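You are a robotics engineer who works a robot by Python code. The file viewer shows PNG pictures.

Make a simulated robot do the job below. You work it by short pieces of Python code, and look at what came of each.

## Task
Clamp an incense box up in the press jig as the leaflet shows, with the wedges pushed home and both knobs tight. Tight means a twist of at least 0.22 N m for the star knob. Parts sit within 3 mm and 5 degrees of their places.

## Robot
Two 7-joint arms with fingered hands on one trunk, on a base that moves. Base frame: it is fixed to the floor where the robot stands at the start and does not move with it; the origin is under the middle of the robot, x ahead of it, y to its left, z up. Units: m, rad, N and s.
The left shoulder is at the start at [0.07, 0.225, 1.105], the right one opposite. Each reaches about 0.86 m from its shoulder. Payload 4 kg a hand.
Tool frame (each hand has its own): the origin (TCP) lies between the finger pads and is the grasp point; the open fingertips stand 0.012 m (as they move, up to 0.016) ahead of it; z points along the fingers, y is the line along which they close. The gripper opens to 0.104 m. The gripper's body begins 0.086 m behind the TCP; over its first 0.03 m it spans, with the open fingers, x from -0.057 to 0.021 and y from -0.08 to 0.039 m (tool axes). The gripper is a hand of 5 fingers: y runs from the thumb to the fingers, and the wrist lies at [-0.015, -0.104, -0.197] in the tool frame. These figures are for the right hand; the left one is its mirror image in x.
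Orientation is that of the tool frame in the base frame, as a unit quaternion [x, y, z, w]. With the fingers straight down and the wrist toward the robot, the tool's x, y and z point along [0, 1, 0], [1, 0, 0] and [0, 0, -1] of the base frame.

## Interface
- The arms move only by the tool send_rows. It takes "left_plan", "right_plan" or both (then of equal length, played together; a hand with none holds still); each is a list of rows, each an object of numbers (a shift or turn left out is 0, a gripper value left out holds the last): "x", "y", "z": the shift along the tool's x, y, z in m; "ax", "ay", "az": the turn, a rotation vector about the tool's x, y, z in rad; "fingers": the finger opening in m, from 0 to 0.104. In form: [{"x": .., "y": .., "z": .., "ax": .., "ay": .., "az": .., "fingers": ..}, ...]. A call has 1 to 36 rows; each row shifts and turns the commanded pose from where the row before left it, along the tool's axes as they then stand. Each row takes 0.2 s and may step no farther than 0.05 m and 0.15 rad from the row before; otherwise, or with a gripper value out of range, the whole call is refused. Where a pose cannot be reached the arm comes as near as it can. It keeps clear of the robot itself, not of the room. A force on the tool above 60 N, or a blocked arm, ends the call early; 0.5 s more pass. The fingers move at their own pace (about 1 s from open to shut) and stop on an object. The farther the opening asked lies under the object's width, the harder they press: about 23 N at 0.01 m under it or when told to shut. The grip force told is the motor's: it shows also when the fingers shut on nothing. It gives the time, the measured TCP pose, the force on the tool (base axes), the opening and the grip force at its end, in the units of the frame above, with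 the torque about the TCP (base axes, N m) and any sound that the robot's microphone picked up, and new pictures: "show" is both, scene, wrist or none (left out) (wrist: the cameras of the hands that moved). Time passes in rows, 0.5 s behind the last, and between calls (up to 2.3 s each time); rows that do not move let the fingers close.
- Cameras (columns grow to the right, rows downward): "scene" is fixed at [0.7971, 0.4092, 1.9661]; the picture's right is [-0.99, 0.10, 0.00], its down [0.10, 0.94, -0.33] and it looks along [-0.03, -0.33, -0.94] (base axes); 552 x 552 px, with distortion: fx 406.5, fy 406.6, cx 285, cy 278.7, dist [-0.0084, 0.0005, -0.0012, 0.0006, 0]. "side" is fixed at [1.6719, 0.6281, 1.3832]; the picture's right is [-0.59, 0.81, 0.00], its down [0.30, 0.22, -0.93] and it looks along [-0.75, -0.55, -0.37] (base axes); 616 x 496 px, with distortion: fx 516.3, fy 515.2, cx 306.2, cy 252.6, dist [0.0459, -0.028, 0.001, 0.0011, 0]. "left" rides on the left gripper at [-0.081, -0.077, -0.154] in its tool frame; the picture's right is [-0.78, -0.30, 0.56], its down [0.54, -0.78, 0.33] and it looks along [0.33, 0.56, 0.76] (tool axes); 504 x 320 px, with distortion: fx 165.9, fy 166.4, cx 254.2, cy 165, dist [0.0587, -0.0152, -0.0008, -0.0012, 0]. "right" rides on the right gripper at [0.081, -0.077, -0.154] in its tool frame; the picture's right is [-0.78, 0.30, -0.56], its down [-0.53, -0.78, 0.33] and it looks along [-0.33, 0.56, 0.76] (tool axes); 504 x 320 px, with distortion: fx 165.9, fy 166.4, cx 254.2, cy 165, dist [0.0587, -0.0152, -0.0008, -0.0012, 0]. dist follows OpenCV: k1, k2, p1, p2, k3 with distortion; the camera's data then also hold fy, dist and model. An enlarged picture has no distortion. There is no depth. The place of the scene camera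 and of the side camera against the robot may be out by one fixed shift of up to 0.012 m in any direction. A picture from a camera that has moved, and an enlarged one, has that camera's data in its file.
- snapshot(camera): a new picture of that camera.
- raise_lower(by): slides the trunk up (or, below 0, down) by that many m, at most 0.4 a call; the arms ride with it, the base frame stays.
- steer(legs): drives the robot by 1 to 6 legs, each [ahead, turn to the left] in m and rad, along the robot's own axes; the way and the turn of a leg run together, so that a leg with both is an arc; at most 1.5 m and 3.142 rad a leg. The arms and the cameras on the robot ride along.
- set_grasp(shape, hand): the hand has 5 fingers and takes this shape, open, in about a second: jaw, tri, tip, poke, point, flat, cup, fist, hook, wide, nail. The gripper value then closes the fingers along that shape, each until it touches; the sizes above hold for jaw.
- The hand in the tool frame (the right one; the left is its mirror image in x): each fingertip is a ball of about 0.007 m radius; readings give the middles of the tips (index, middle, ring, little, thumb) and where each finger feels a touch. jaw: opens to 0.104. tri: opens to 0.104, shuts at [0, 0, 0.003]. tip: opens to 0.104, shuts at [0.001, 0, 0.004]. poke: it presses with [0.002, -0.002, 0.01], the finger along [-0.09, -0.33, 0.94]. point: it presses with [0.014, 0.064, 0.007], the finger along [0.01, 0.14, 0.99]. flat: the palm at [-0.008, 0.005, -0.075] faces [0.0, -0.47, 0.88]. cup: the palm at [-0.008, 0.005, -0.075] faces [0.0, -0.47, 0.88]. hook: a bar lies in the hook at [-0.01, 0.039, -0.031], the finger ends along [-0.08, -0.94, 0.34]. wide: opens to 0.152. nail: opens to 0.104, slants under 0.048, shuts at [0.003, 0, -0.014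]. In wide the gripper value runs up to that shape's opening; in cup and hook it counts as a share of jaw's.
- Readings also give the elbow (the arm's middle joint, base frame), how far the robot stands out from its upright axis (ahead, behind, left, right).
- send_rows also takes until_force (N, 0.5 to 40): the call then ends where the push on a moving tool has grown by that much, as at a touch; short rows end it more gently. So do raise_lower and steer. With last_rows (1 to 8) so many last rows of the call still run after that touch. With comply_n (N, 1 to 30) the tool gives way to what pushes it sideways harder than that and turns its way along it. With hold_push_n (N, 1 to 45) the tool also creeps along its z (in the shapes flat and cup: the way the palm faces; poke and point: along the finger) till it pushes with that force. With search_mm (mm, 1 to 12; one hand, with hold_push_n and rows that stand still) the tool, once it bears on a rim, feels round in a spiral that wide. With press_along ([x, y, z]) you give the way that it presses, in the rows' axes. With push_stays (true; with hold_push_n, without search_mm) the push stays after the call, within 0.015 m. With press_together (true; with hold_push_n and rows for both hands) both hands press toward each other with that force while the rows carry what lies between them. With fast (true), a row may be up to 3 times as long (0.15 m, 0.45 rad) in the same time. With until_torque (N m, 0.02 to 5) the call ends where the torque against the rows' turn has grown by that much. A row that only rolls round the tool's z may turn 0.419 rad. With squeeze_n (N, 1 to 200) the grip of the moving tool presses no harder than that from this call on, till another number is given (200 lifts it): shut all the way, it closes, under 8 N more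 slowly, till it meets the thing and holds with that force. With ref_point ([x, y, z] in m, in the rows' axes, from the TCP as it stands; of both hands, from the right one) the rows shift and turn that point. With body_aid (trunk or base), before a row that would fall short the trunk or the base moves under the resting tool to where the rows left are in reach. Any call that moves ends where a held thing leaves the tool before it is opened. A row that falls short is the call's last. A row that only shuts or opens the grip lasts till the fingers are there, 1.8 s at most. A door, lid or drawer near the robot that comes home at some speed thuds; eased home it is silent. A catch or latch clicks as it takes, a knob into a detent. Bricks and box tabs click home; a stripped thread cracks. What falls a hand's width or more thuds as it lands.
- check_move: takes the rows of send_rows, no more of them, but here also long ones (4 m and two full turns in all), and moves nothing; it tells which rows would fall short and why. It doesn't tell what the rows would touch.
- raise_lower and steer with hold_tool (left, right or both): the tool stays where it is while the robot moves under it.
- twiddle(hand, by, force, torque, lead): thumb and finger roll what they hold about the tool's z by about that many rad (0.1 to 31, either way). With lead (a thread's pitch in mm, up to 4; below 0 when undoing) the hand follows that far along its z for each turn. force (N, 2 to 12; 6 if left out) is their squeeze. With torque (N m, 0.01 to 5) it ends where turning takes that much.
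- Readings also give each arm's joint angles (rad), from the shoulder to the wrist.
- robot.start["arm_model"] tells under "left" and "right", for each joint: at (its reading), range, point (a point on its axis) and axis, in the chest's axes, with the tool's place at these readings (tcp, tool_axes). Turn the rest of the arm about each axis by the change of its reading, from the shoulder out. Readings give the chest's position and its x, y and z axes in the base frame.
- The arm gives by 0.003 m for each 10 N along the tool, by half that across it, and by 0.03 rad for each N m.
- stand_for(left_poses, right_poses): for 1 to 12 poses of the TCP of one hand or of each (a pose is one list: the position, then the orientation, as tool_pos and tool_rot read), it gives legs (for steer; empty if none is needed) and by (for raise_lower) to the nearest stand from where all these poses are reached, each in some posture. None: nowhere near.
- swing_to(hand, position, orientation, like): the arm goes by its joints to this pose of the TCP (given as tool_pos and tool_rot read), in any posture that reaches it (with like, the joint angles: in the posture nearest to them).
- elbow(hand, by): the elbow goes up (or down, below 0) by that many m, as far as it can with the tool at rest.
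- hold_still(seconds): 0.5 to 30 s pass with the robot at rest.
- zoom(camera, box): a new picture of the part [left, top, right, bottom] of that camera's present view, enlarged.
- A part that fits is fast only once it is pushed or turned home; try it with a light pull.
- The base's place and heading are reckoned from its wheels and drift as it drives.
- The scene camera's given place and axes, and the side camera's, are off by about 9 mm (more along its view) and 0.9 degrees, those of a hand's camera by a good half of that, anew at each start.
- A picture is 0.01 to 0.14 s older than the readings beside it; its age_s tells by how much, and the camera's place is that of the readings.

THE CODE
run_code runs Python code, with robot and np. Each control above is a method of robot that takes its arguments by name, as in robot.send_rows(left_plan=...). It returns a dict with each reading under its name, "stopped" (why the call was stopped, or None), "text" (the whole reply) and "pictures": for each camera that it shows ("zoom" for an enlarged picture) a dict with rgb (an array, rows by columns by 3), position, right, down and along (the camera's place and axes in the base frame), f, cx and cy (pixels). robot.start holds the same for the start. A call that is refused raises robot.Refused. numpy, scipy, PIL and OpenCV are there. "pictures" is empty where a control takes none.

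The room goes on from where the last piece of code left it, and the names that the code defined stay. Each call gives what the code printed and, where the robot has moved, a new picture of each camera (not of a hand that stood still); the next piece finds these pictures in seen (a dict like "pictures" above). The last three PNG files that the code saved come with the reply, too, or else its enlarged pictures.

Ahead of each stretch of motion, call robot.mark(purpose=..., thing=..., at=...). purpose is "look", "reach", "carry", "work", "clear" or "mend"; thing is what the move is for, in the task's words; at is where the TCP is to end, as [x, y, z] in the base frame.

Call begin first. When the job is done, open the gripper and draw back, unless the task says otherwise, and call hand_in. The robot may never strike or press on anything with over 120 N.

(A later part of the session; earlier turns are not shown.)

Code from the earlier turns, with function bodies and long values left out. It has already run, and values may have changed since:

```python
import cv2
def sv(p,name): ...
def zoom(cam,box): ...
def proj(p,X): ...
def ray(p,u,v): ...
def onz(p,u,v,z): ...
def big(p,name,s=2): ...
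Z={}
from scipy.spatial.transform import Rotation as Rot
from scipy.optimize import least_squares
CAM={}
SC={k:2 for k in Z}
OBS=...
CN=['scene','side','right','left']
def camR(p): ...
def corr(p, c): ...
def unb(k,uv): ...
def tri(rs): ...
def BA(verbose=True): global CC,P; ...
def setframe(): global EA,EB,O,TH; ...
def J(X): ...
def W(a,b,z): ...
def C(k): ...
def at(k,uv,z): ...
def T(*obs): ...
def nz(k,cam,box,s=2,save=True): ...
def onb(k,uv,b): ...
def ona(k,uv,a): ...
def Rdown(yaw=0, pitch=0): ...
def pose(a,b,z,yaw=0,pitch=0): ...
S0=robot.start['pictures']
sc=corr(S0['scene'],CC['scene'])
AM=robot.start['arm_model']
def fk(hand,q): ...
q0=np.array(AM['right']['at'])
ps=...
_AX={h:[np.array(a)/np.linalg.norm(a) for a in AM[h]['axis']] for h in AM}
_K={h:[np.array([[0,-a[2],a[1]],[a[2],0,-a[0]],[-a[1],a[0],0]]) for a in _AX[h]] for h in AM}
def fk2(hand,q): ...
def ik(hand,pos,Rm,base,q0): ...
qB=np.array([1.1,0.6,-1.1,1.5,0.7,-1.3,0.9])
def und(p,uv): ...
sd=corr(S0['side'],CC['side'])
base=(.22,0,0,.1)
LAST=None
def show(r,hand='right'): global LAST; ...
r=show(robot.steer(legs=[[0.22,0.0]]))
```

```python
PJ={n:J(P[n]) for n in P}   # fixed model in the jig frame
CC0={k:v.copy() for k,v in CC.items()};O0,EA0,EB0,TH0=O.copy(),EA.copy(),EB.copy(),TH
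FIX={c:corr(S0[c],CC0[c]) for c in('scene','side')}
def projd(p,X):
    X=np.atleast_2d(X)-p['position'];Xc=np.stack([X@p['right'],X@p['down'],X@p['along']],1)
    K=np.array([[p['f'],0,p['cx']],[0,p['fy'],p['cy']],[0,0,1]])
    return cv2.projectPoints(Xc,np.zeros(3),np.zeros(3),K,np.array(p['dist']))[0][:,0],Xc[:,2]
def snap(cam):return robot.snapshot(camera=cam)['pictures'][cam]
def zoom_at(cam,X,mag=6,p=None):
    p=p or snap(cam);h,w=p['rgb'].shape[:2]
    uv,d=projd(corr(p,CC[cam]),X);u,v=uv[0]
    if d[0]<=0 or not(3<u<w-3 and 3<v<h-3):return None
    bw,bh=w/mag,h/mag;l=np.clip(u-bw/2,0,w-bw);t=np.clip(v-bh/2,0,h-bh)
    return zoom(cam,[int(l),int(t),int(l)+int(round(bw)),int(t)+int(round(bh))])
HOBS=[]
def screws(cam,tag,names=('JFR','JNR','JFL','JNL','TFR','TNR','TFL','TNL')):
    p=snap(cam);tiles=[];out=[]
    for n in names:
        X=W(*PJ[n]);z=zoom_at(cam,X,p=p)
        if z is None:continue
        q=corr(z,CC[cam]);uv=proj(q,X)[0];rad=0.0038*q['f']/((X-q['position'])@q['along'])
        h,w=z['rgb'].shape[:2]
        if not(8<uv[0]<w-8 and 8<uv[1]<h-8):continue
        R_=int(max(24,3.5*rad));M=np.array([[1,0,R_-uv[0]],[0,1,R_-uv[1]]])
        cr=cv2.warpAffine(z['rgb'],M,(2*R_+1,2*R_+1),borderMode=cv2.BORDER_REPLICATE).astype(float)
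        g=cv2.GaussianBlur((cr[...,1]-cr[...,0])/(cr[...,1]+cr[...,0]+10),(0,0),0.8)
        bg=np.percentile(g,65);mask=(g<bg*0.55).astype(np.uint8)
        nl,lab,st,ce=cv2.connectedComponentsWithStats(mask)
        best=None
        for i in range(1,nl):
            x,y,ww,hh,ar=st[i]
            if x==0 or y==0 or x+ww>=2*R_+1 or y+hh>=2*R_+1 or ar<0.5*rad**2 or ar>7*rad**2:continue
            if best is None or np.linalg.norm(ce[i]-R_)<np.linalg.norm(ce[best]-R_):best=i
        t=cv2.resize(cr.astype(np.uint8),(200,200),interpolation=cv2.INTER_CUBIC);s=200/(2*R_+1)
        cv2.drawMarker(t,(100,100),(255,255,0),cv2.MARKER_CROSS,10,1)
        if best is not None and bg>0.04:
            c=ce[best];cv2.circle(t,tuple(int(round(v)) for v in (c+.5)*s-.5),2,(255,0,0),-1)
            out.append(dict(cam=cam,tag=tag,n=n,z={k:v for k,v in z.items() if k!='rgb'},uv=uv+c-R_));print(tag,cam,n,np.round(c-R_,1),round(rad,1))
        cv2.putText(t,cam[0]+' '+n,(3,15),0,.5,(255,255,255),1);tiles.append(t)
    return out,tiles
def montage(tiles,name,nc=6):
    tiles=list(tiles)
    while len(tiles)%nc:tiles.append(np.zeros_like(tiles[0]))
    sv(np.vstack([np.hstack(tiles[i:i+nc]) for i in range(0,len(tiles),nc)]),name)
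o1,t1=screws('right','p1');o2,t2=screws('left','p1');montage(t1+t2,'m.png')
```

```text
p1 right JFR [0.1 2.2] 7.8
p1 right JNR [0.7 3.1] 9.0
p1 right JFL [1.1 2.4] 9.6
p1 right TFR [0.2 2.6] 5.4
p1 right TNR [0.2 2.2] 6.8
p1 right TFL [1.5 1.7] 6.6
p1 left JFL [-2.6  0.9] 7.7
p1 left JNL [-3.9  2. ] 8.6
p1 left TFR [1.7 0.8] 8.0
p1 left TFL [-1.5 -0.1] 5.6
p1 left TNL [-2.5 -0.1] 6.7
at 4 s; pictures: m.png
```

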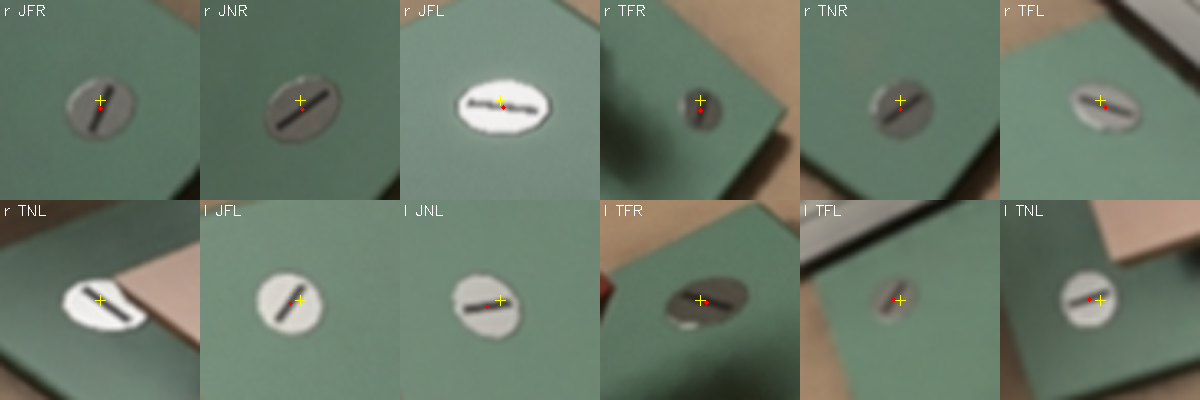

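```python
HOBS+=o1+o2
from scipy.spatial.transform import Slerp
def cur(hand='right'):
    return np.array(LAST[hand+'_tool_pos']),Rot.from_quat(LAST[hand+'_tool_rot']).as_matrix()
def rows_from(p0,R0,poses):
    rows=[];p,R=np.array(p0),R0
    for it in poses:
        p1,R1=it[0],it[1]
        d=R.T@(p1-p);rv=Rot.from_matrix(R.T@R1).as_rotvec()
        row=dict(zip(['x','y','z','ax','ay','az'],[float(v) for v in np.r_[d,rv]]))
        if len(it)>2 and it[2] is not None:row['fingers']=float(it[2])
        rows.append(row);p,R=p1,R1
    return rows
def flow(p0,R0,wps,step=0.035,rstep=0.12,blend=0.02,f0=None,ease=True):
    """wps: list of (pos,R,fingers or None). corner-rounded path, eased at both ends"""
    Ps=[np.array(p0)]+[np.array(w[0]) for w in wps];Rs=[R0]+[w[1] for w in wps]
    Fs=[f0];
    for w in wps:Fs.append(w[2] if len(w)>2 and w[2] is not None else Fs[-1])
    seg=[max(np.linalg.norm(Ps[i+1]-Ps[i]),np.linalg.norm(Rot.from_matrix(Rs[i].T@Rs[i+1]).as_rotvec())*step/rstep,1e-5) for i in range(len(wps))]
    S=np.r_[0,np.cumsum(seg)];Pa=np.array(Ps);sl=Slerp(S,Rot.from_matrix(np.array(Rs)))
    def lin(s):return np.array([np.interp(s,S,Pa[:,k]) for k in range(3)])
    def pos(s):
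        b=min(blend,s,S[-1]-s)
        return np.mean([lin(x) for x in np.linspace(s-b,s+b,9)],0)
    if ease:
        n=max(2,int(np.ceil(S[-1]/step))+2);w=np.ones(n);w[0]=w[-1]=0.35
        if n>3:w[1]=w[-2]=0.75
    else:
        n=max(1,int(np.ceil(S[-1]/step)));w=np.ones(n)
    ss=np.minimum(np.cumsum(w)/w.sum()*S[-1],S[-1]);out=[]
    for s in ss:
        f=None
        if Fs[-1] is not None and Fs[0] is not None and len(set(Fs))>1:f=Fs[min(len(wps),int(np.searchsorted(S,s-1e-9)))]
        out.append((pos(s),sl(s).as_matrix(),f))
    return out
def go(wps,hand='right',check=False,step=0.035,rstep=0.12,blend=0.02,ease=True,tail=0,start=None,**kw):
    p0,R0=start or cur(hand)
    ps=flow(p0,R0,wps,step,rstep,blend,LAST[hand+'_opening'] if any(len(w)>2 and w[2] is not None for w in wps) else None,ease)
    rows=rows_from(p0,R0,ps)+[{} for _ in range(tail)]
    for r_ in rows:
        if 'fingers' in r_:r_['fingers']=float(np.clip(r_['fingers'],0,0.104))
        if not r_:r_['x']=0.0
    if check:return robot.check_move(**{hand+'_plan':rows})['text']
    return show(robot.send_rows(**{hand+'_plan':rows},**kw),hand)
Rpark=Rdown(np.radians(-50))
txt=go([(np.array([0.63,0.42,1.22]),Rpark)],'left',check=True);print(txt)
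```

```text
every row is in reach
left fingertips at the last pose, as now bent (base frame): [[0.652, 0.367, 1.217], [0.667, 0.375, 1.216], [0.682, 0.382, 1.22], [0.693, 0.393, 1.239], [0.598, 0.471, 1.218]]
at 4 s; pictures: scene, side
```

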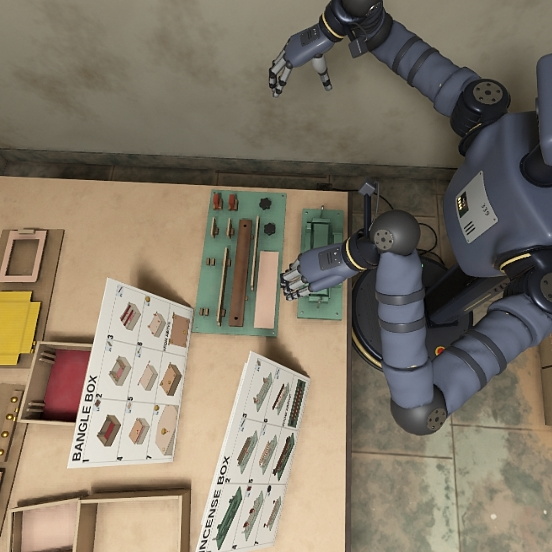

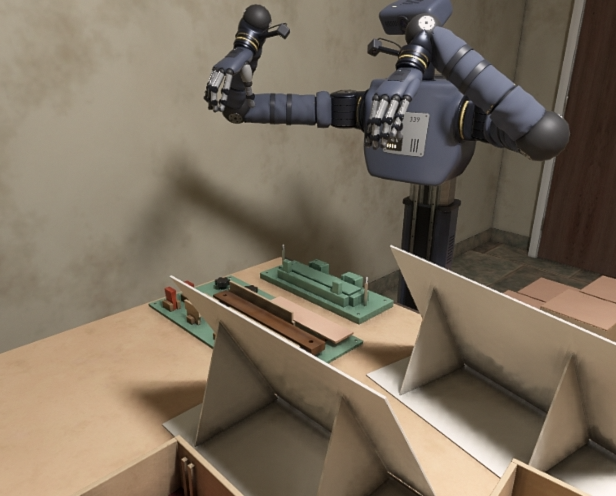

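```python
robot.mark(purpose='clear',thing='press jig',at=[0.63,0.42,1.22])
r=go([(np.array([0.63,0.42,1.22]),Rpark)],'left',step=0.04)
robot.mark(purpose='reach',thing='long wall',at=list(W(.286,.1005,.825)))
r=show(robot.set_grasp(shape='tri',hand='right'))
print(r['right_fingertips'],r['left_joint angles'])
o2,t2=screws('left','p2');montage(t2,'m.png')
```

```text
t 6.7 stop None J [-105.7  462.6 1220.4] F [-0.1, -0.4, -0.3] Tq [0.01, 0.01, 0.0] open 0.1035 grip 0.0
{"left joints allow a turn about the tool's z of": [0.524, -1.571]}
t 7.6 stop None J [  78.5 -235.4 1243.1] F [-0.9, -0.3, -0.9] Tq [-0.01, 0.01, 0.03] open 0.102 grip 0.0
[[0.0081, 0.0584, 0.0035], [-0.009, 0.0583, 0.004], [-0.024, -0.0073, -0.052], [-0.0358, -0.0089, -0.0549], [0.0003, -0.0586, 0.002]] [1.433, 1.417, -0.702, 1.634, 2.068, -1.798, -0.595]
p2 left JFR [-5.5  0.6] 5.3
p2 left JNR [-6.7  0.5] 5.8
p2 left JFL [-6.2 -2. ] 5.7
p2 left JNL [-7.9 -1.5] 6.3
p2 left TNR [-4.9 -0.1] 4.8
p2 left TNL [-6.3 -2.5] 5.3
at 8 s; pictures: scene, left, side, m.png
```

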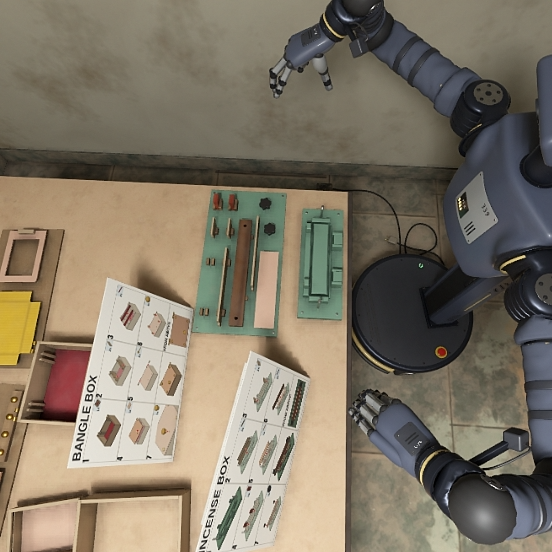

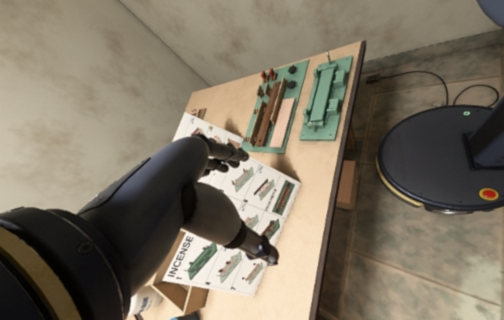

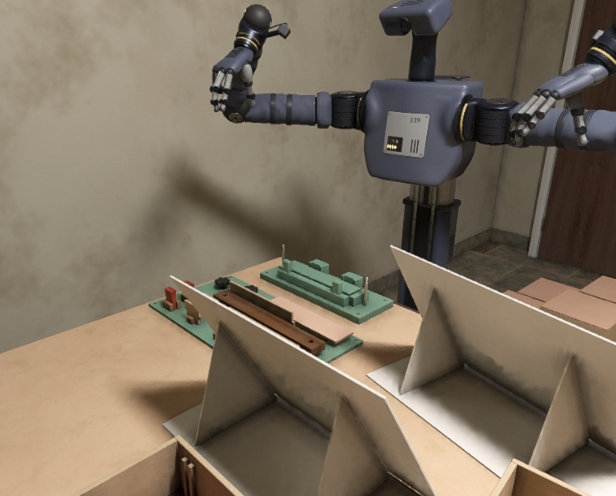

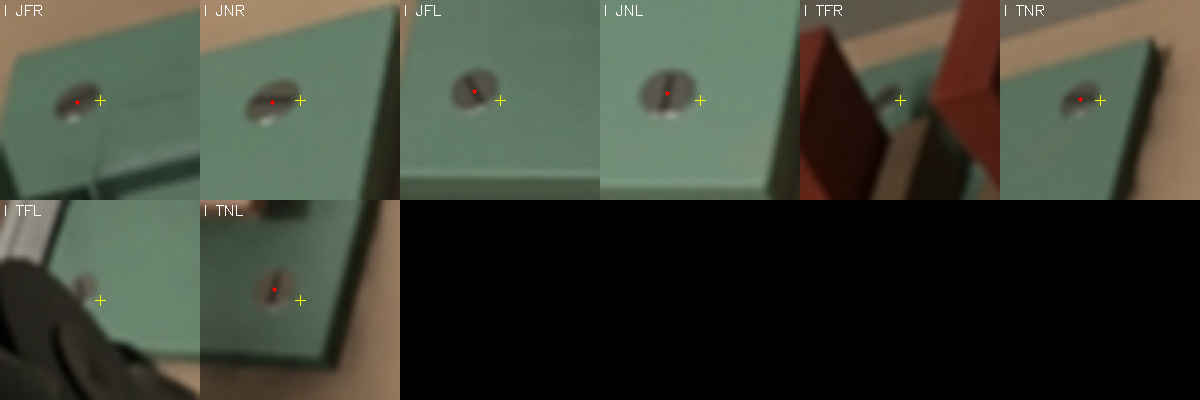

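```python
HOBS+=o2
base=(.22,0,0,.1)
tgt=pose(.235,.07,0.98)
q1,e,m,el=ik('right',tgt[:3],Rot.from_quat(tgt[3:]).as_matrix(),base,qB);print(q1,e,m)
try:
    r=show(robot.swing_to(hand='right',position=[float(v) for v in tgt[:3]],orientation=[float(v) for v in tgt[3:]],like=[float(v) for v in q1]))
    print(r['text'])
except robot.Refused as e:print('refused',e)
```

```text
[ 1.2694  0.171  -1.1657  1.2548  0.5884 -1.5062  1.0965] 0.00017526760262828888 0.5008862393988669
t 13.2 stop None J [234.3  70.7 978.1] F [-0.5, 0.8, -0.2] Tq [0.02, 0.04, 0.03] open 0.102 grip 0.0
time: 13.2
left_tool_pos: [0.6263, 0.4201, 1.2201]
left_tool_rot: [0.965, 0.262, 0.001, 0.001]
left_contact_force: [-0.8, 0.4, -0.4]
left_wrist_torque: [-0.03, -0.02, -0.02]
left_opening: 0.1035
left_gripper_force: 0.1
left_shape: jaw
left_fingertips: [[-0.0066, 0.0585, 0.0034], [0.0105, 0.0585, 0.0036], [0.0278, 0.0595, -0.0002], [0.0425, 0.057, -0.0194], [-0.0001, -0.0592, 0.0022]]
left_joint angles: [1.431, 1.422, -0.71, 1.639, 2.072, -1.789, -0.6]
left_elbow: [0.3545, 0.5498, 1.2126]
right_tool_pos: [0.8959, -0.0232, 0.9781]
right_tool_rot: [0.766, 0.643, 0.0, -0.002]
right_contact_force: [-0.5, 0.8, -0.2]
right_wrist_torque: [0.02, 0.04, 0.03]
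right_opening: 0.102
right_gripper_force: 0.0
right_shape: tri
right_fingertips: [[0.0081, 0.0584, 0.0035], [-0.009, 0.0583, 0.004], [-0.025, -0.0072, -0.0551], [-0.0369, -0.0087, -0.0606], [-0.001, -0.0601, 0.0016]]
right_joint angles: [1.244, 0.155, -1.122, 1.255, 0.553, -1.527, 1.079]
right_elbow: [0.6048, -0.2599, 1.108]
trunk travel left (down, up): [-0.701, 0.239]
robot x, y, heading: [0.2207, -0.0008, -0.003]
stands out: [0.75, 0.27, 0.61, 0.336]
chest position: [0.2207, 0.0001, 1.2045]
chest axes: [[1.0, -0.002, -0.0003], [0.002, 1.0, -0.0002], [0.0003, 0.0002, 1.0]]
at 13 s; pictures: scene, right, side
```

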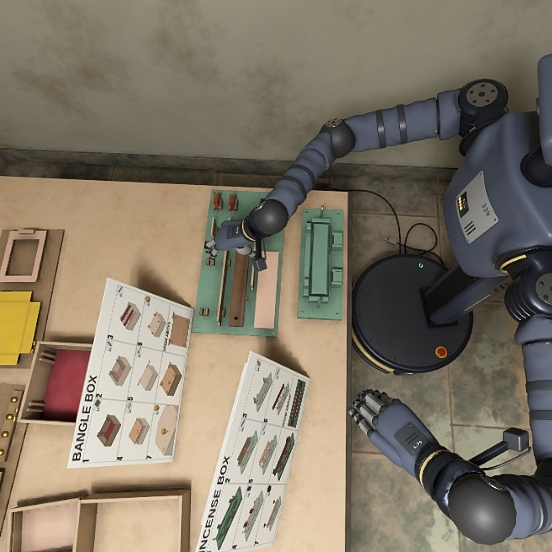

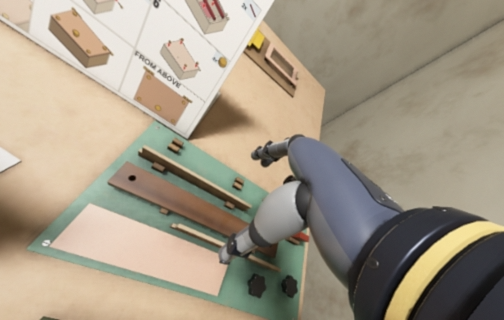

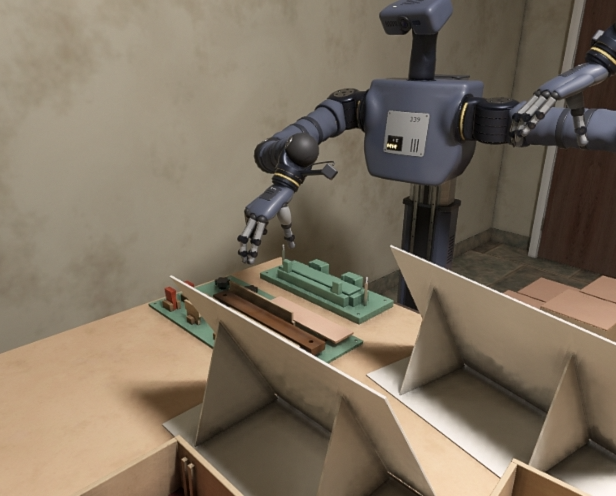

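```python
def tips(hand='right'):
    p,R=cur(hand);return p+np.array(LAST[hand+'_fingertips'])@R.T
def tipview(name,cams=('scene','side','right'),idx=(0,1,4),mag=6):
    tp=tips();ims=[]
    for cam in cams:
        z=zoom_at(cam,tp[list(idx)].mean(0),mag=mag if cam!='right' else 3);q=corr(z,CC[cam])
        s=2 if cam!='right' else 2
        im=cv2.resize(z['rgb'],None,fx=s,fy=s,interpolation=cv2.INTER_CUBIC)
        im=(255*(im/255.)**0.7).astype(np.uint8)
        for i in idx:
            uv=(proj(q,tp[i])[0]+.5)*s-.5;rad=0.007*q['f']/((tp[i]-q['position'])@q['along'])*s
            cv2.circle(im,tuple(int(round(v)) for v in uv),int(round(rad)),(255,255,0),1)
            print(cam,i,uv.round(1),round(rad,1))
        k=name+cam;Z[k]=z;CAM[k]=cam;SC[k]=s;sv(im,k+'.png')
o1,t1=screws('right','p3');montage(t1,'m.png')
tipview('a',cams=('scene','side'))
```

```text
p3 right TFL [1.6 3.5] 11.0
scene 0 [381.3 589.8] 32.0
scene 1 [391.8 519. ] 31.8
scene 4 [923.4 578. ] 32.1
side 0 [475.1 584. ] 41.3
side 1 [413.8 559.1] 40.9
side 4 [956.9 391. ] 38.3
at 13 s; pictures: m.png, ascene.png, aside.png
```

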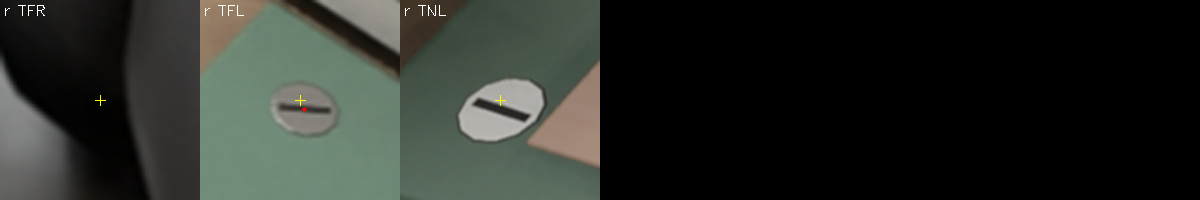

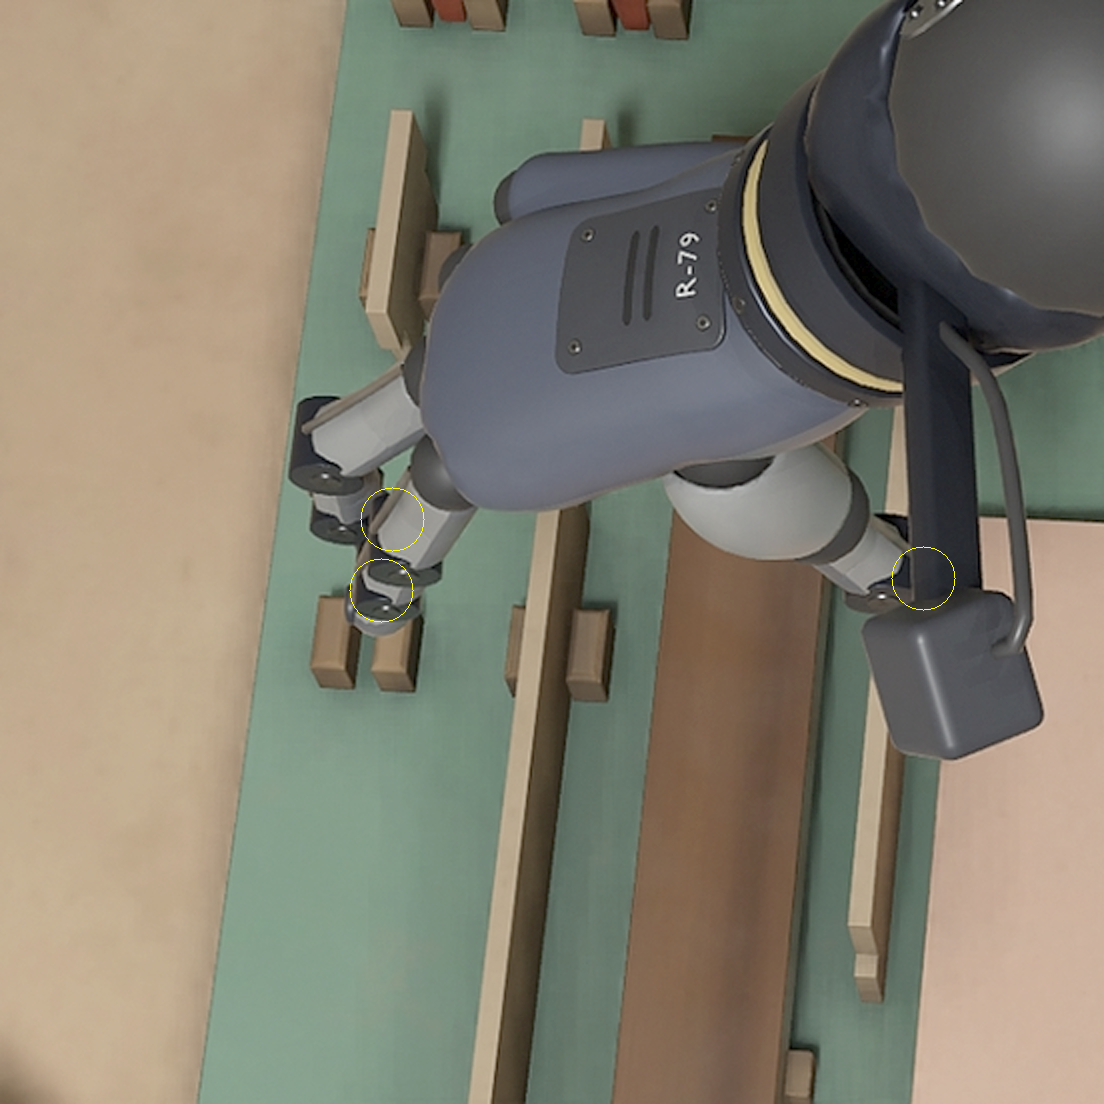

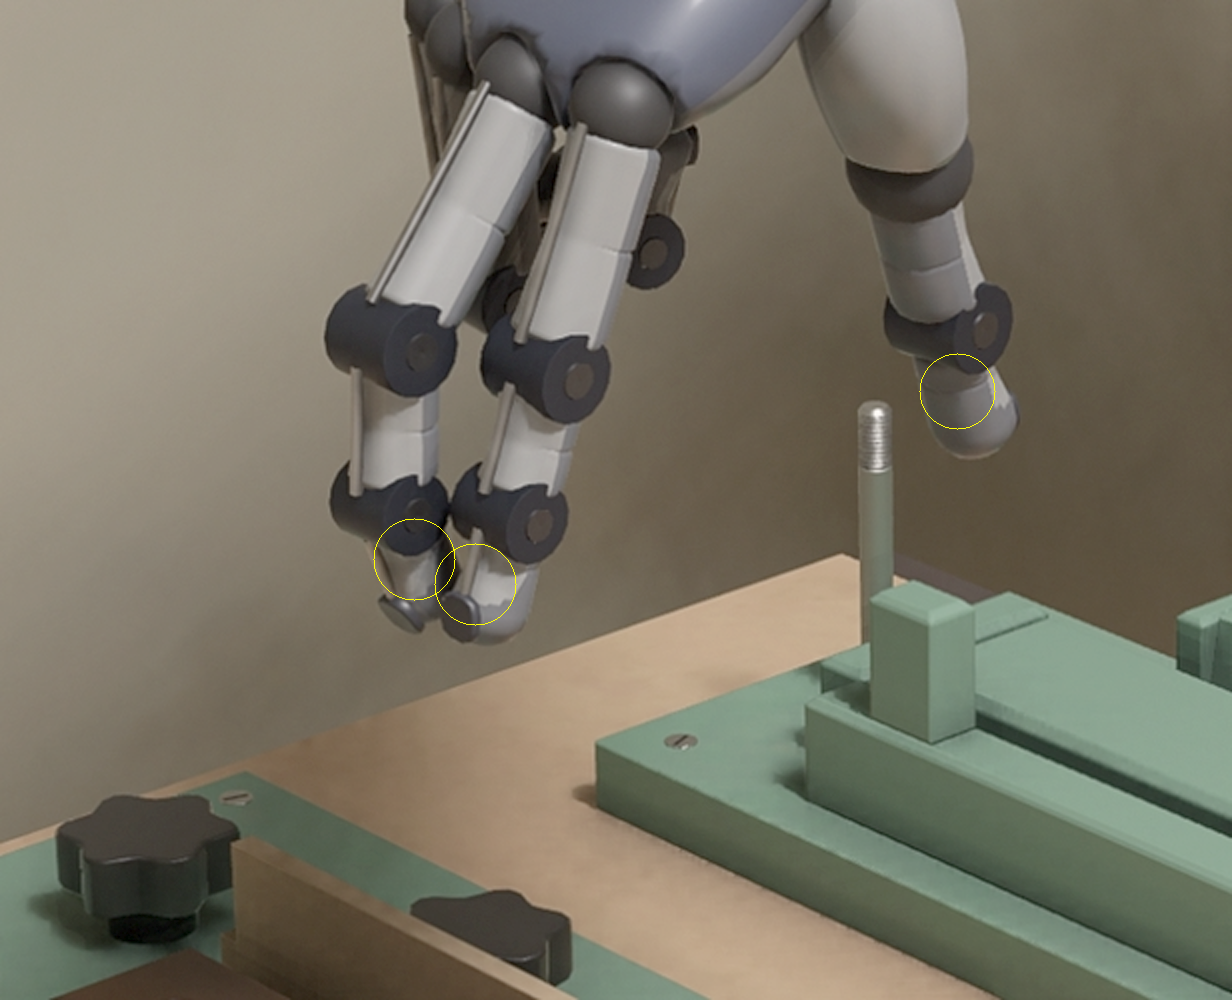

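```python
HOBS+=o1
def tile(cam,X,key,rad=None,half=60,out=400,p=None,gam=0.7):
    z=zoom_at(cam,X,p=p)
    if z is None:return None
    q=corr(z,CC[cam]);uv=proj(q,X)[0];s=out/(2*half)
    M=np.array([[s,0,out/2-s*uv[0]],[0,s,out/2-s*uv[1]]])
    t=cv2.warpAffine(z['rgb'],M,(out,out),flags=cv2.INTER_CUBIC);t=(255*(t/255.)**gam).astype(np.uint8)
    c=(out//2,out//2)
    if rad:cv2.circle(t,c,int(round(rad*q['f']/((X-q['position'])@q['along'])*s)),(255,255,0),1)
    cv2.drawMarker(t,c,(255,255,0),cv2.MARKER_CROSS,10,1);cv2.putText(t,key,(3,15),0,.5,(255,255,255),1)
    TL[key]=dict(cam=cam,z={k:v for k,v in z.items() if k!='rgb'},uv=uv,s=s,X=np.array(X),out=out)
    return t
TL={}
tp=tips()
ts=[tile('right',tp[0],'r0',.007,90),tile('right',tp[4],'r4',.007,110),tile('right',W(*PJ['HL']),'rHL',.005,40),tile('side',tp[0],'s0',.007,50),tile('side',tp[4],'s4',.007,50),tile('scene',tp[0],'c0',.007,40),tile('left',tp[0],'l0',.007,30),tile('left',tp[4],'l4',.007,30),tile('right',W(*PJ['PFL']),'rPFL',None,40)]
montage(ts,'m.png',3)
```

```text
at 13 s; pictures: m.png
```

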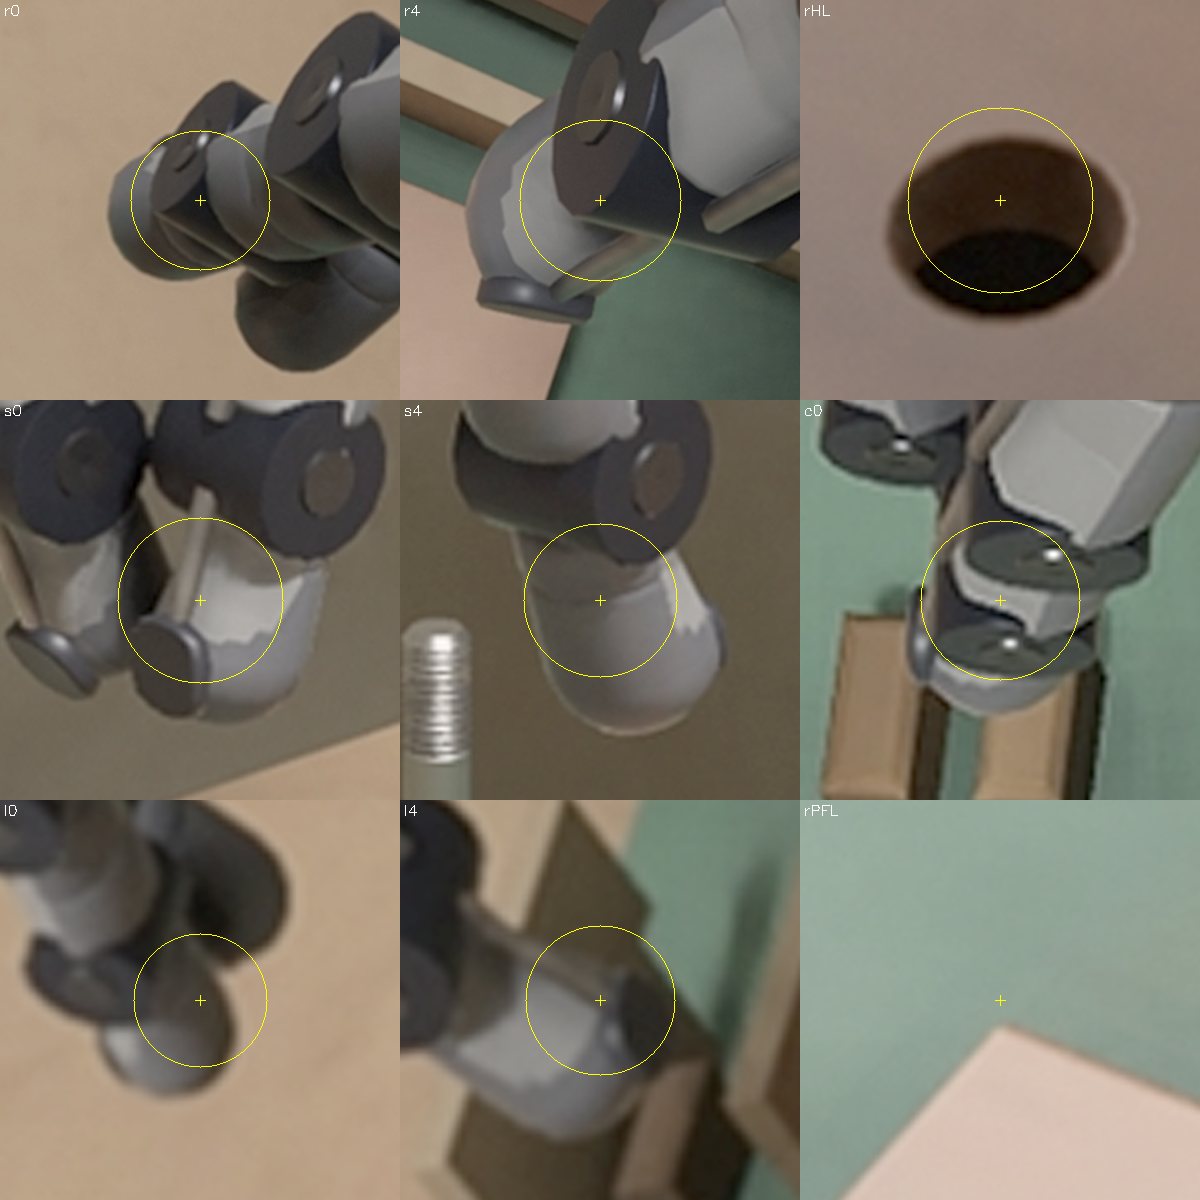

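```python
def tobs(key,dxy):
    t=TL[key];return dict(cam=t['cam'],z=t['z'],uv=t['uv']+np.array(dxy)/t['s'],X=t['X'],tag=key)
for key,n,d in [('rHL','HL',(8,28)),('rPFL','PFL',(2,25))]:
    o=tobs(key,d);o['n']=n;o['tag']='p3';HOBS.append(o)
# TNL in p3 (montage 200 px for 2R+1)
TIPOBS=[]
for key,i,d in [('r0',0,(-22,10)),('r4',4,(-38,7)),('s0',0,(22,40)),('s4',4,(32,47)),('c0',0,(-2,34)),('l0',0,(-32,32)),('l4',4,(-40,50))]:
    o=tobs(key,d);o['i']=i;o['R']=cur()[1];TIPOBS.append(o)
def BA2(verbose=True,usetips=True):
    global CC,P,PJ,DR
    names=sorted(P);N=len(names)
    tags=sorted({(o['tag'],o['cam']) for o in HOBS})
    def res(x,det=False):
        cc={c:x[6*i:6*i+6] for i,c in enumerate(CN)}
        dr=x[24:28];tz=x[28:30];pts={n:x[30+3*i:33+3*i] for i,n in enumerate(names)}
        ps={t:x[30+3*N+6*i:36+3*N+6*i] for i,t in enumerate(tags)}
        Rd=Rot.from_rotvec([0,0,dr[3]]).as_matrix();r=[];D=[]
        for k in OBS:
            q=corr(Z[k],cc[CAM[k]]);ns=list(OBS[k]);X=np.array([pts[n] for n in ns])
            if CAM[k] in('right','left'):X=X@Rd.T+dr[:3]
            e=proj(q,X)-np.array([unb(k,OBS[k][n]) for n in ns]);r+=list(e.ravel()/0.6);D+=[(k,n,ee) for n,ee in zip(ns,e)]
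        for o in HOBS:
            e=proj(corr(o['z'],cc[o['cam']]+ps[(o['tag'],o['cam'])]),pts[o['n']])[0]-o['uv'];r+=list(e/0.6);D.append((o['tag']+o['cam'],o['n'],e))
        for o in TIPOBS:
            X=o['X']+o['R'][:,2]*tz[0 if o['i']<4 else 1];q=corr(o['z'],cc[o['cam']])
            e=proj(q,X)[0]-o['uv'];s=0.0006*q['f']/np.linalg.norm(X-q['position']);r+=list(e/s*usetips);D.append((o['tag'],'tip',e))
        for c in CN:r+=list(cc[c][:3]/(0.008 if c in('scene','side') else 0.003))+list(cc[c][3:]/(0.010 if c in('scene','side') else 0.0055))
        for t in tags:r+=list(ps[t][:3]/0.0003)+list(ps[t][3:]/0.001)
        r+=list(dr/[.003,.003,.0005,.004])+list(tz/0.0015)
        for g in [['JFR','JNR','JFL','JNL'],['TFR','TNR','TFL','TNL'],['SR','SL'],['HR','HL'],['PFR','PNR','PFL','PNL'],['CFR','CFL','CNL','CNR']]:
            z=np.array([pts[n][2] for n in g]);r+=list((z-z.mean())/0.0002)
        if det:return cc,pts,D,dr,tz
        return np.array(r)
    x0=np.concatenate([np.ravel([CC[c] for c in CN]),np.zeros(6),np.ravel([P[n] for n in names]),np.zeros(6*len(tags))])
    s=least_squares(res,x0,loss='soft_l1',f_scale=2,x_scale=0.01,max_nfev=12)
    CC,P,D,DR,tz=res(s.x,True);setframe();PJ={n:J(P[n]) for n in P}
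    cov=np.linalg.inv(s.jac.T@s.jac);i=30+3*names.index('SL')
    print('cost',s.cost,len(s.fun),'drive',DR,'tz',tz,'sd SL',np.sqrt(np.diag(cov)[i:i+3]))
    for c in CN:print(c,CC[c])
    print('O',O,'TH',np.degrees(TH),'dO',(O-O0)@EA,(O-O0)@EB)
    for n in ['SL','SR','JFL','TFL','TFR','HL','PFL']:print(n,(PJ[n]*1000).round(1))
    for k,n,e in D:
        if np.linalg.norm(e)>1.5:print(k,n,e)
BA2()
```

```text
cost 101.15100440500048 296 drive [-0.0001 -0.0007  0.0003 -0.0001] tz [0.0019 0.0019] sd SL [0.0006 0.0007 0.0014]
scene [-0.0041 -0.007   0.009   0.0024 -0.0047  0.0118]
side [ 0.0062  0.0115 -0.0005  0.0016 -0.0008 -0.007 ]
right [ 0.0031 -0.0008 -0.0024 -0.0049  0.0039  0.0026]
left [ 0.0016  0.0001  0.0018 -0.0016  0.0054 -0.0082]
O [ 0.6531 -0.0541  0.    ] TH -9.682762813338076 dO 7.929700815050406e-05 -0.00040379518388410936
SL [  0.  148.5 868.6]
SR [  -0.  -148.5  868.6]
JFL [ 46.2 165.7 793.2]
TFL [354.5 229.  782.9]
TFR [ 354.2 -228.9  782.9]
HL [236.5 199.  813. ]
PFL [184.2 220.7 799.9]
l1 CFR [-2.1733  0.0124]
l1 CNL [-1.8517  0.8073]
r0 tip [ 1.788  -0.0171]
r4 tip [10.3999 -1.295 ]
s0 tip [-4.0326 -3.5703]
s4 tip [-6.7955 -5.7314]
c0 tip [ 1.0638 -3.585 ]
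l0 tip [ 3.6178 -1.8409]
l4 tip [ 4.5415 -4.0409]
at 13 s; pictures: none, as the robot has not moved
```

```python
BA2(usetips=False)
p,R=cur()
for i in (0,4):
    os_=[o for o in TIPOBS if o['i']==i]
    for sub in (os_,[o for o in os_ if o['cam']!='right']):
        rs=[(corr(o['z'],CC[o['cam']])['position'],ray(corr(o['z'],CC[o['cam']]),*o['uv'])) for o in sub]
        X=tri(rs);print(i,[o['cam'] for o in sub],(R.T@(X-sub[0]['X'])*1000).round(1),[round(np.linalg.norm(np.cross(X-o,d))*1000,1) for o,d in rs])
```

```text
cost 48.59836008057762 296 drive [-0.0001 -0.0005 -0.0001  0.0004] tz [-0.  0.] sd SL [0.0012 0.0013 0.0025]
scene [-0.0041 -0.0071  0.0097  0.0024 -0.0047  0.012 ]
side [ 0.0058  0.0115  0.0004  0.0016 -0.0006 -0.0069]
right [ 0.0027 -0.001  -0.0022 -0.0053  0.0039  0.0024]
left [ 0.0015  0.0007  0.0021 -0.0017  0.0054 -0.0092]
O [ 0.6531 -0.0543  0.    ] TH -9.681507791422682 dO 0.00016277507425059215 -0.0005955905653415753
SL [  0.1 148.4 868.6]
SR [  -0.1 -148.4  868.6]
JFL [ 46.2 165.6 793.3]
TFL [354.3 228.9 783. ]
TFR [ 354.1 -228.8  783. ]
HL [236.4 198.9 813.1]
PFL [184.1 220.6 800. ]
l1 CFR [-2.0281  0.0325]
l1 CNL [-1.7776  0.6084]
r0 tip [ 8.3347 -2.6616]
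r4 tip [18.02    1.0252]
s0 tip [-3.966  -8.6401]
s4 tip [ -6.461  -10.6605]
c0 tip [ 0.0694 -4.703 ]
l0 tip [ 2.3459 -4.8472]
l4 tip [ 3.5037 -7.3745]
0 ['right', 'side', 'scene', 'left'] [1.9 0.5 1.7] [np.float64(1.4), np.float64(0.8), np.float64(0.5), np.float64(1.9)]
0 ['side', 'scene', 'left'] [2.6 0.8 1.3] [np.float64(0.8), np.float64(1.2), np.float64(1.1)]
4 ['right', 'side', 'left'] [3.6 0.6 1.7] [np.float64(1.9), np.float64(1.3), np.float64(1.6)]
4 ['side', 'left'] [4.7 1.8 1.7] [np.float64(0.8), np.float64(0.8)]
at 13 s; pictures: none, as the robot has not moved
```

```python
def WM(a,b,z):return W(a/1000,b/1000,z/1000)
print('wall2',[at('t1',u,.8287).round(1) for u in [(371,801),(393,802)]],[at('t2',u,.8287).round(1) for u in [(327,872),(351,873)]])
R0=Rdown()
robot.mark(purpose='reach',thing='long wall',at=list(WM(285.8,100.4,826.5)))
r=go([(WM(285.8,100.4,890),R0,0.022),(WM(285.8,100.4,846),R0,0.022)],step=0.03,blend=0.025)
print(r['right_fingertips'],Rot.from_matrix(R0.T@cur()[1]).as_rotvec())
tipview('b',cams=('side','right'))
```

```text
wall2 [array([288.5, -14.2, 828.7]), array([283. , -14.3, 828.7])] [array([288.4, 215. , 828.7]), array([282.8, 215. , 828.7])]
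t 15.2 stop None J [286.3  99.3 848. ] F [-0.8, -0.7, -0.8] Tq [-0.01, 0.01, -0.02] open 0.0226 grip 0.0
{"right joints allow a turn about the tool's z of": [0.349, -0.873]}
[[0.0079, 0.0189, 0.0044], [-0.0092, 0.0187, 0.0032], [-0.025, -0.0072, -0.0551], [-0.0372, -0.0088, -0.0621], [0.0, -0.0189, 0.003]] [-0.0072 -0.0008 -0.0048]
side 0 [595.4 548.6] 40.6
side 1 [533.7 507.1] 40.2
side 4 [732.5 454. ] 39.5
right 0 [492.7 249.3] 35.2
right 1 [561.5 290.8] 34.4
right 4 [466.3 443.7] 38.9
at 15 s; pictures: scene, right, side, bside.png, bright.png
```

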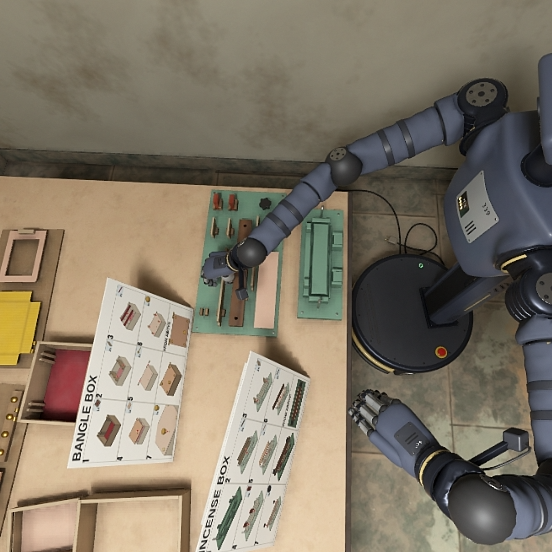

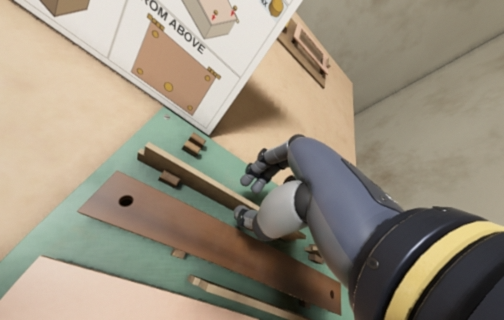

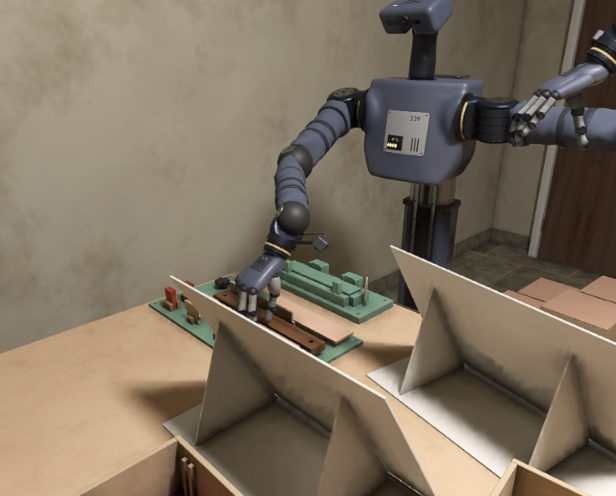

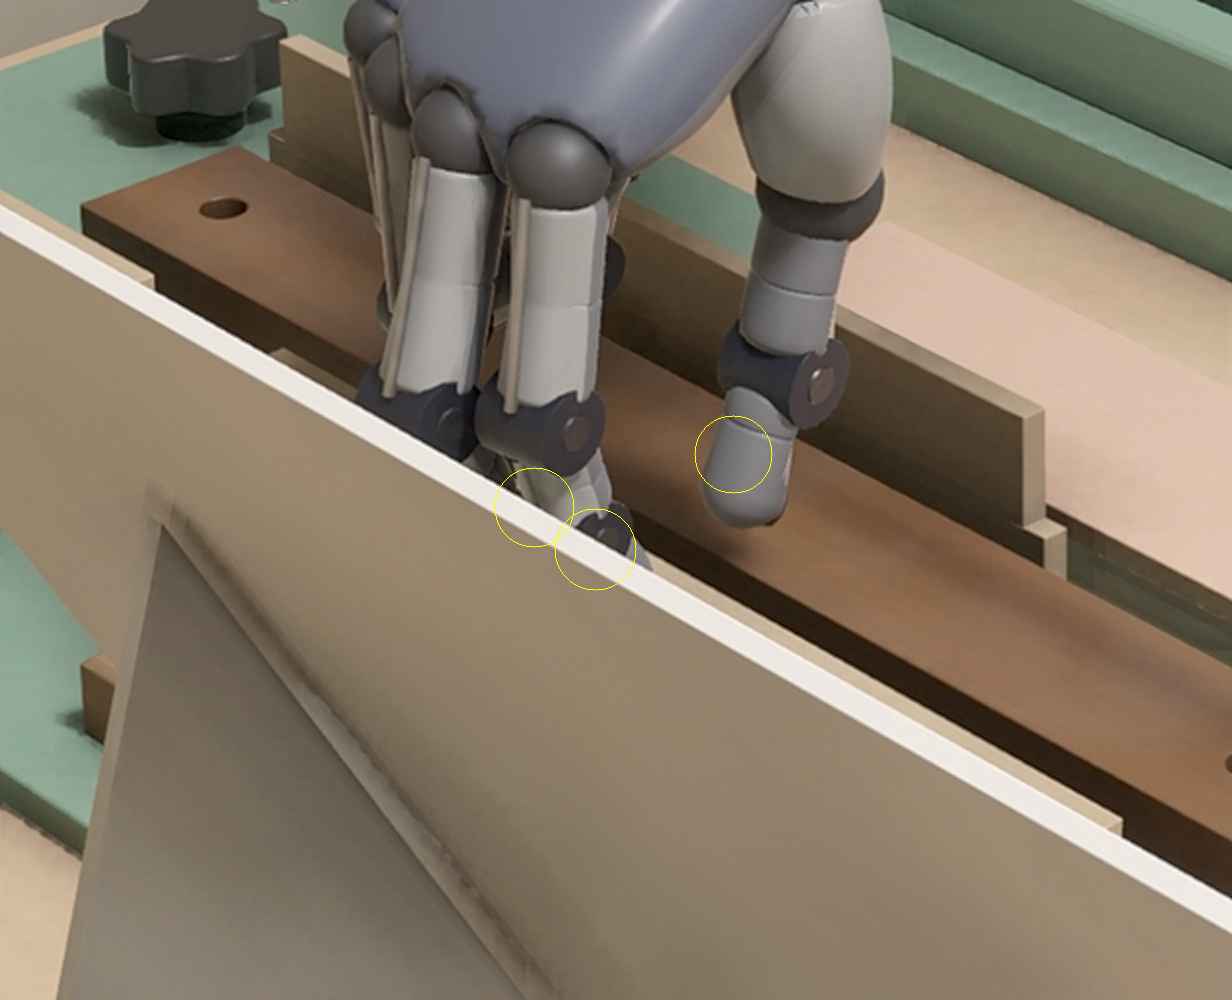

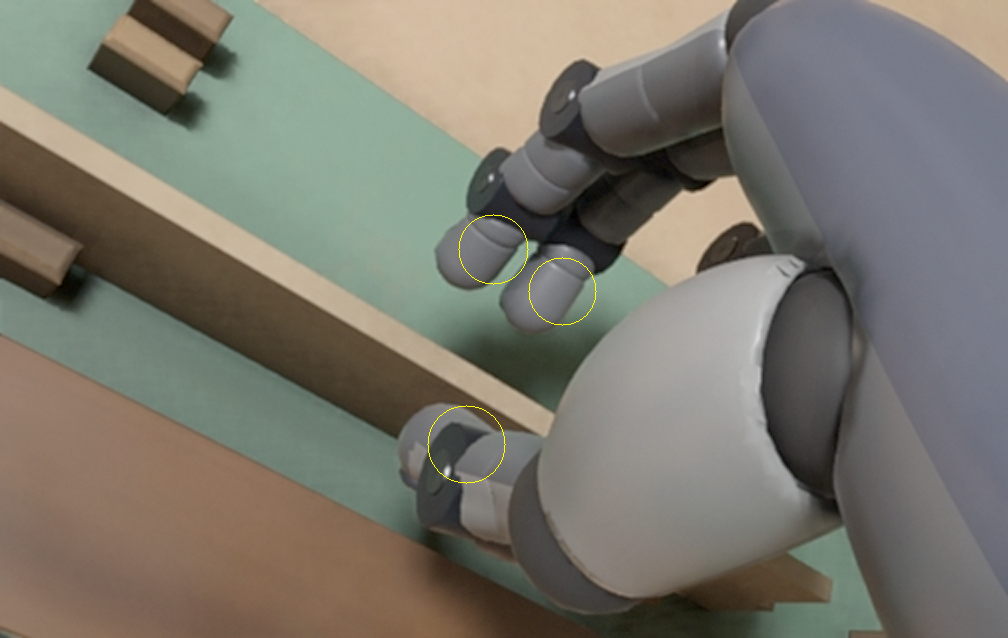

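```python
tp=tips()
def addtip(k,i,uv):
    TIPOBS.append(dict(cam=CAM[k],z={a:b for a,b in Z[k].items() if a!='rgb'},uv=unb(k,uv),X=tp[i].copy(),tag=k+str(i),i=i,R=cur()[1]))
addtip('bside',4,(745,484));addtip('bright',4,(440,446));addtip('bright',0,(470,253));addtip('bright',1,(535,299))
print(T(('bside',(745,484)),('bright',(440,446))),J(tp[4])*1000)
o1,t1=screws('right','p4',names=('TFL','TNL'))
ts=[tile('right',W(*PJ['HL']),'rHL',.005,60),tile('right',W(*PJ['HR']),'rHR',.005,40),tile('right',W(*PJ['PFL']),'rPFL',None,40),tile('right',W(*PJ['TFL']),'rTFL',.004,40),tile('left',tp[4],'l4',.007,30),tile('left',tp[0],'l0',.007,30)]
montage([t for t in ts if t is not None],'m.png',3)
```

```text
(array([266.6, 101.4, 839.5]), array([0., 0.])) [267.3782  99.2048 844.8647]
p4 right TFL [-0.3  0. ] 16.6
at 15 s; pictures: m.png
```

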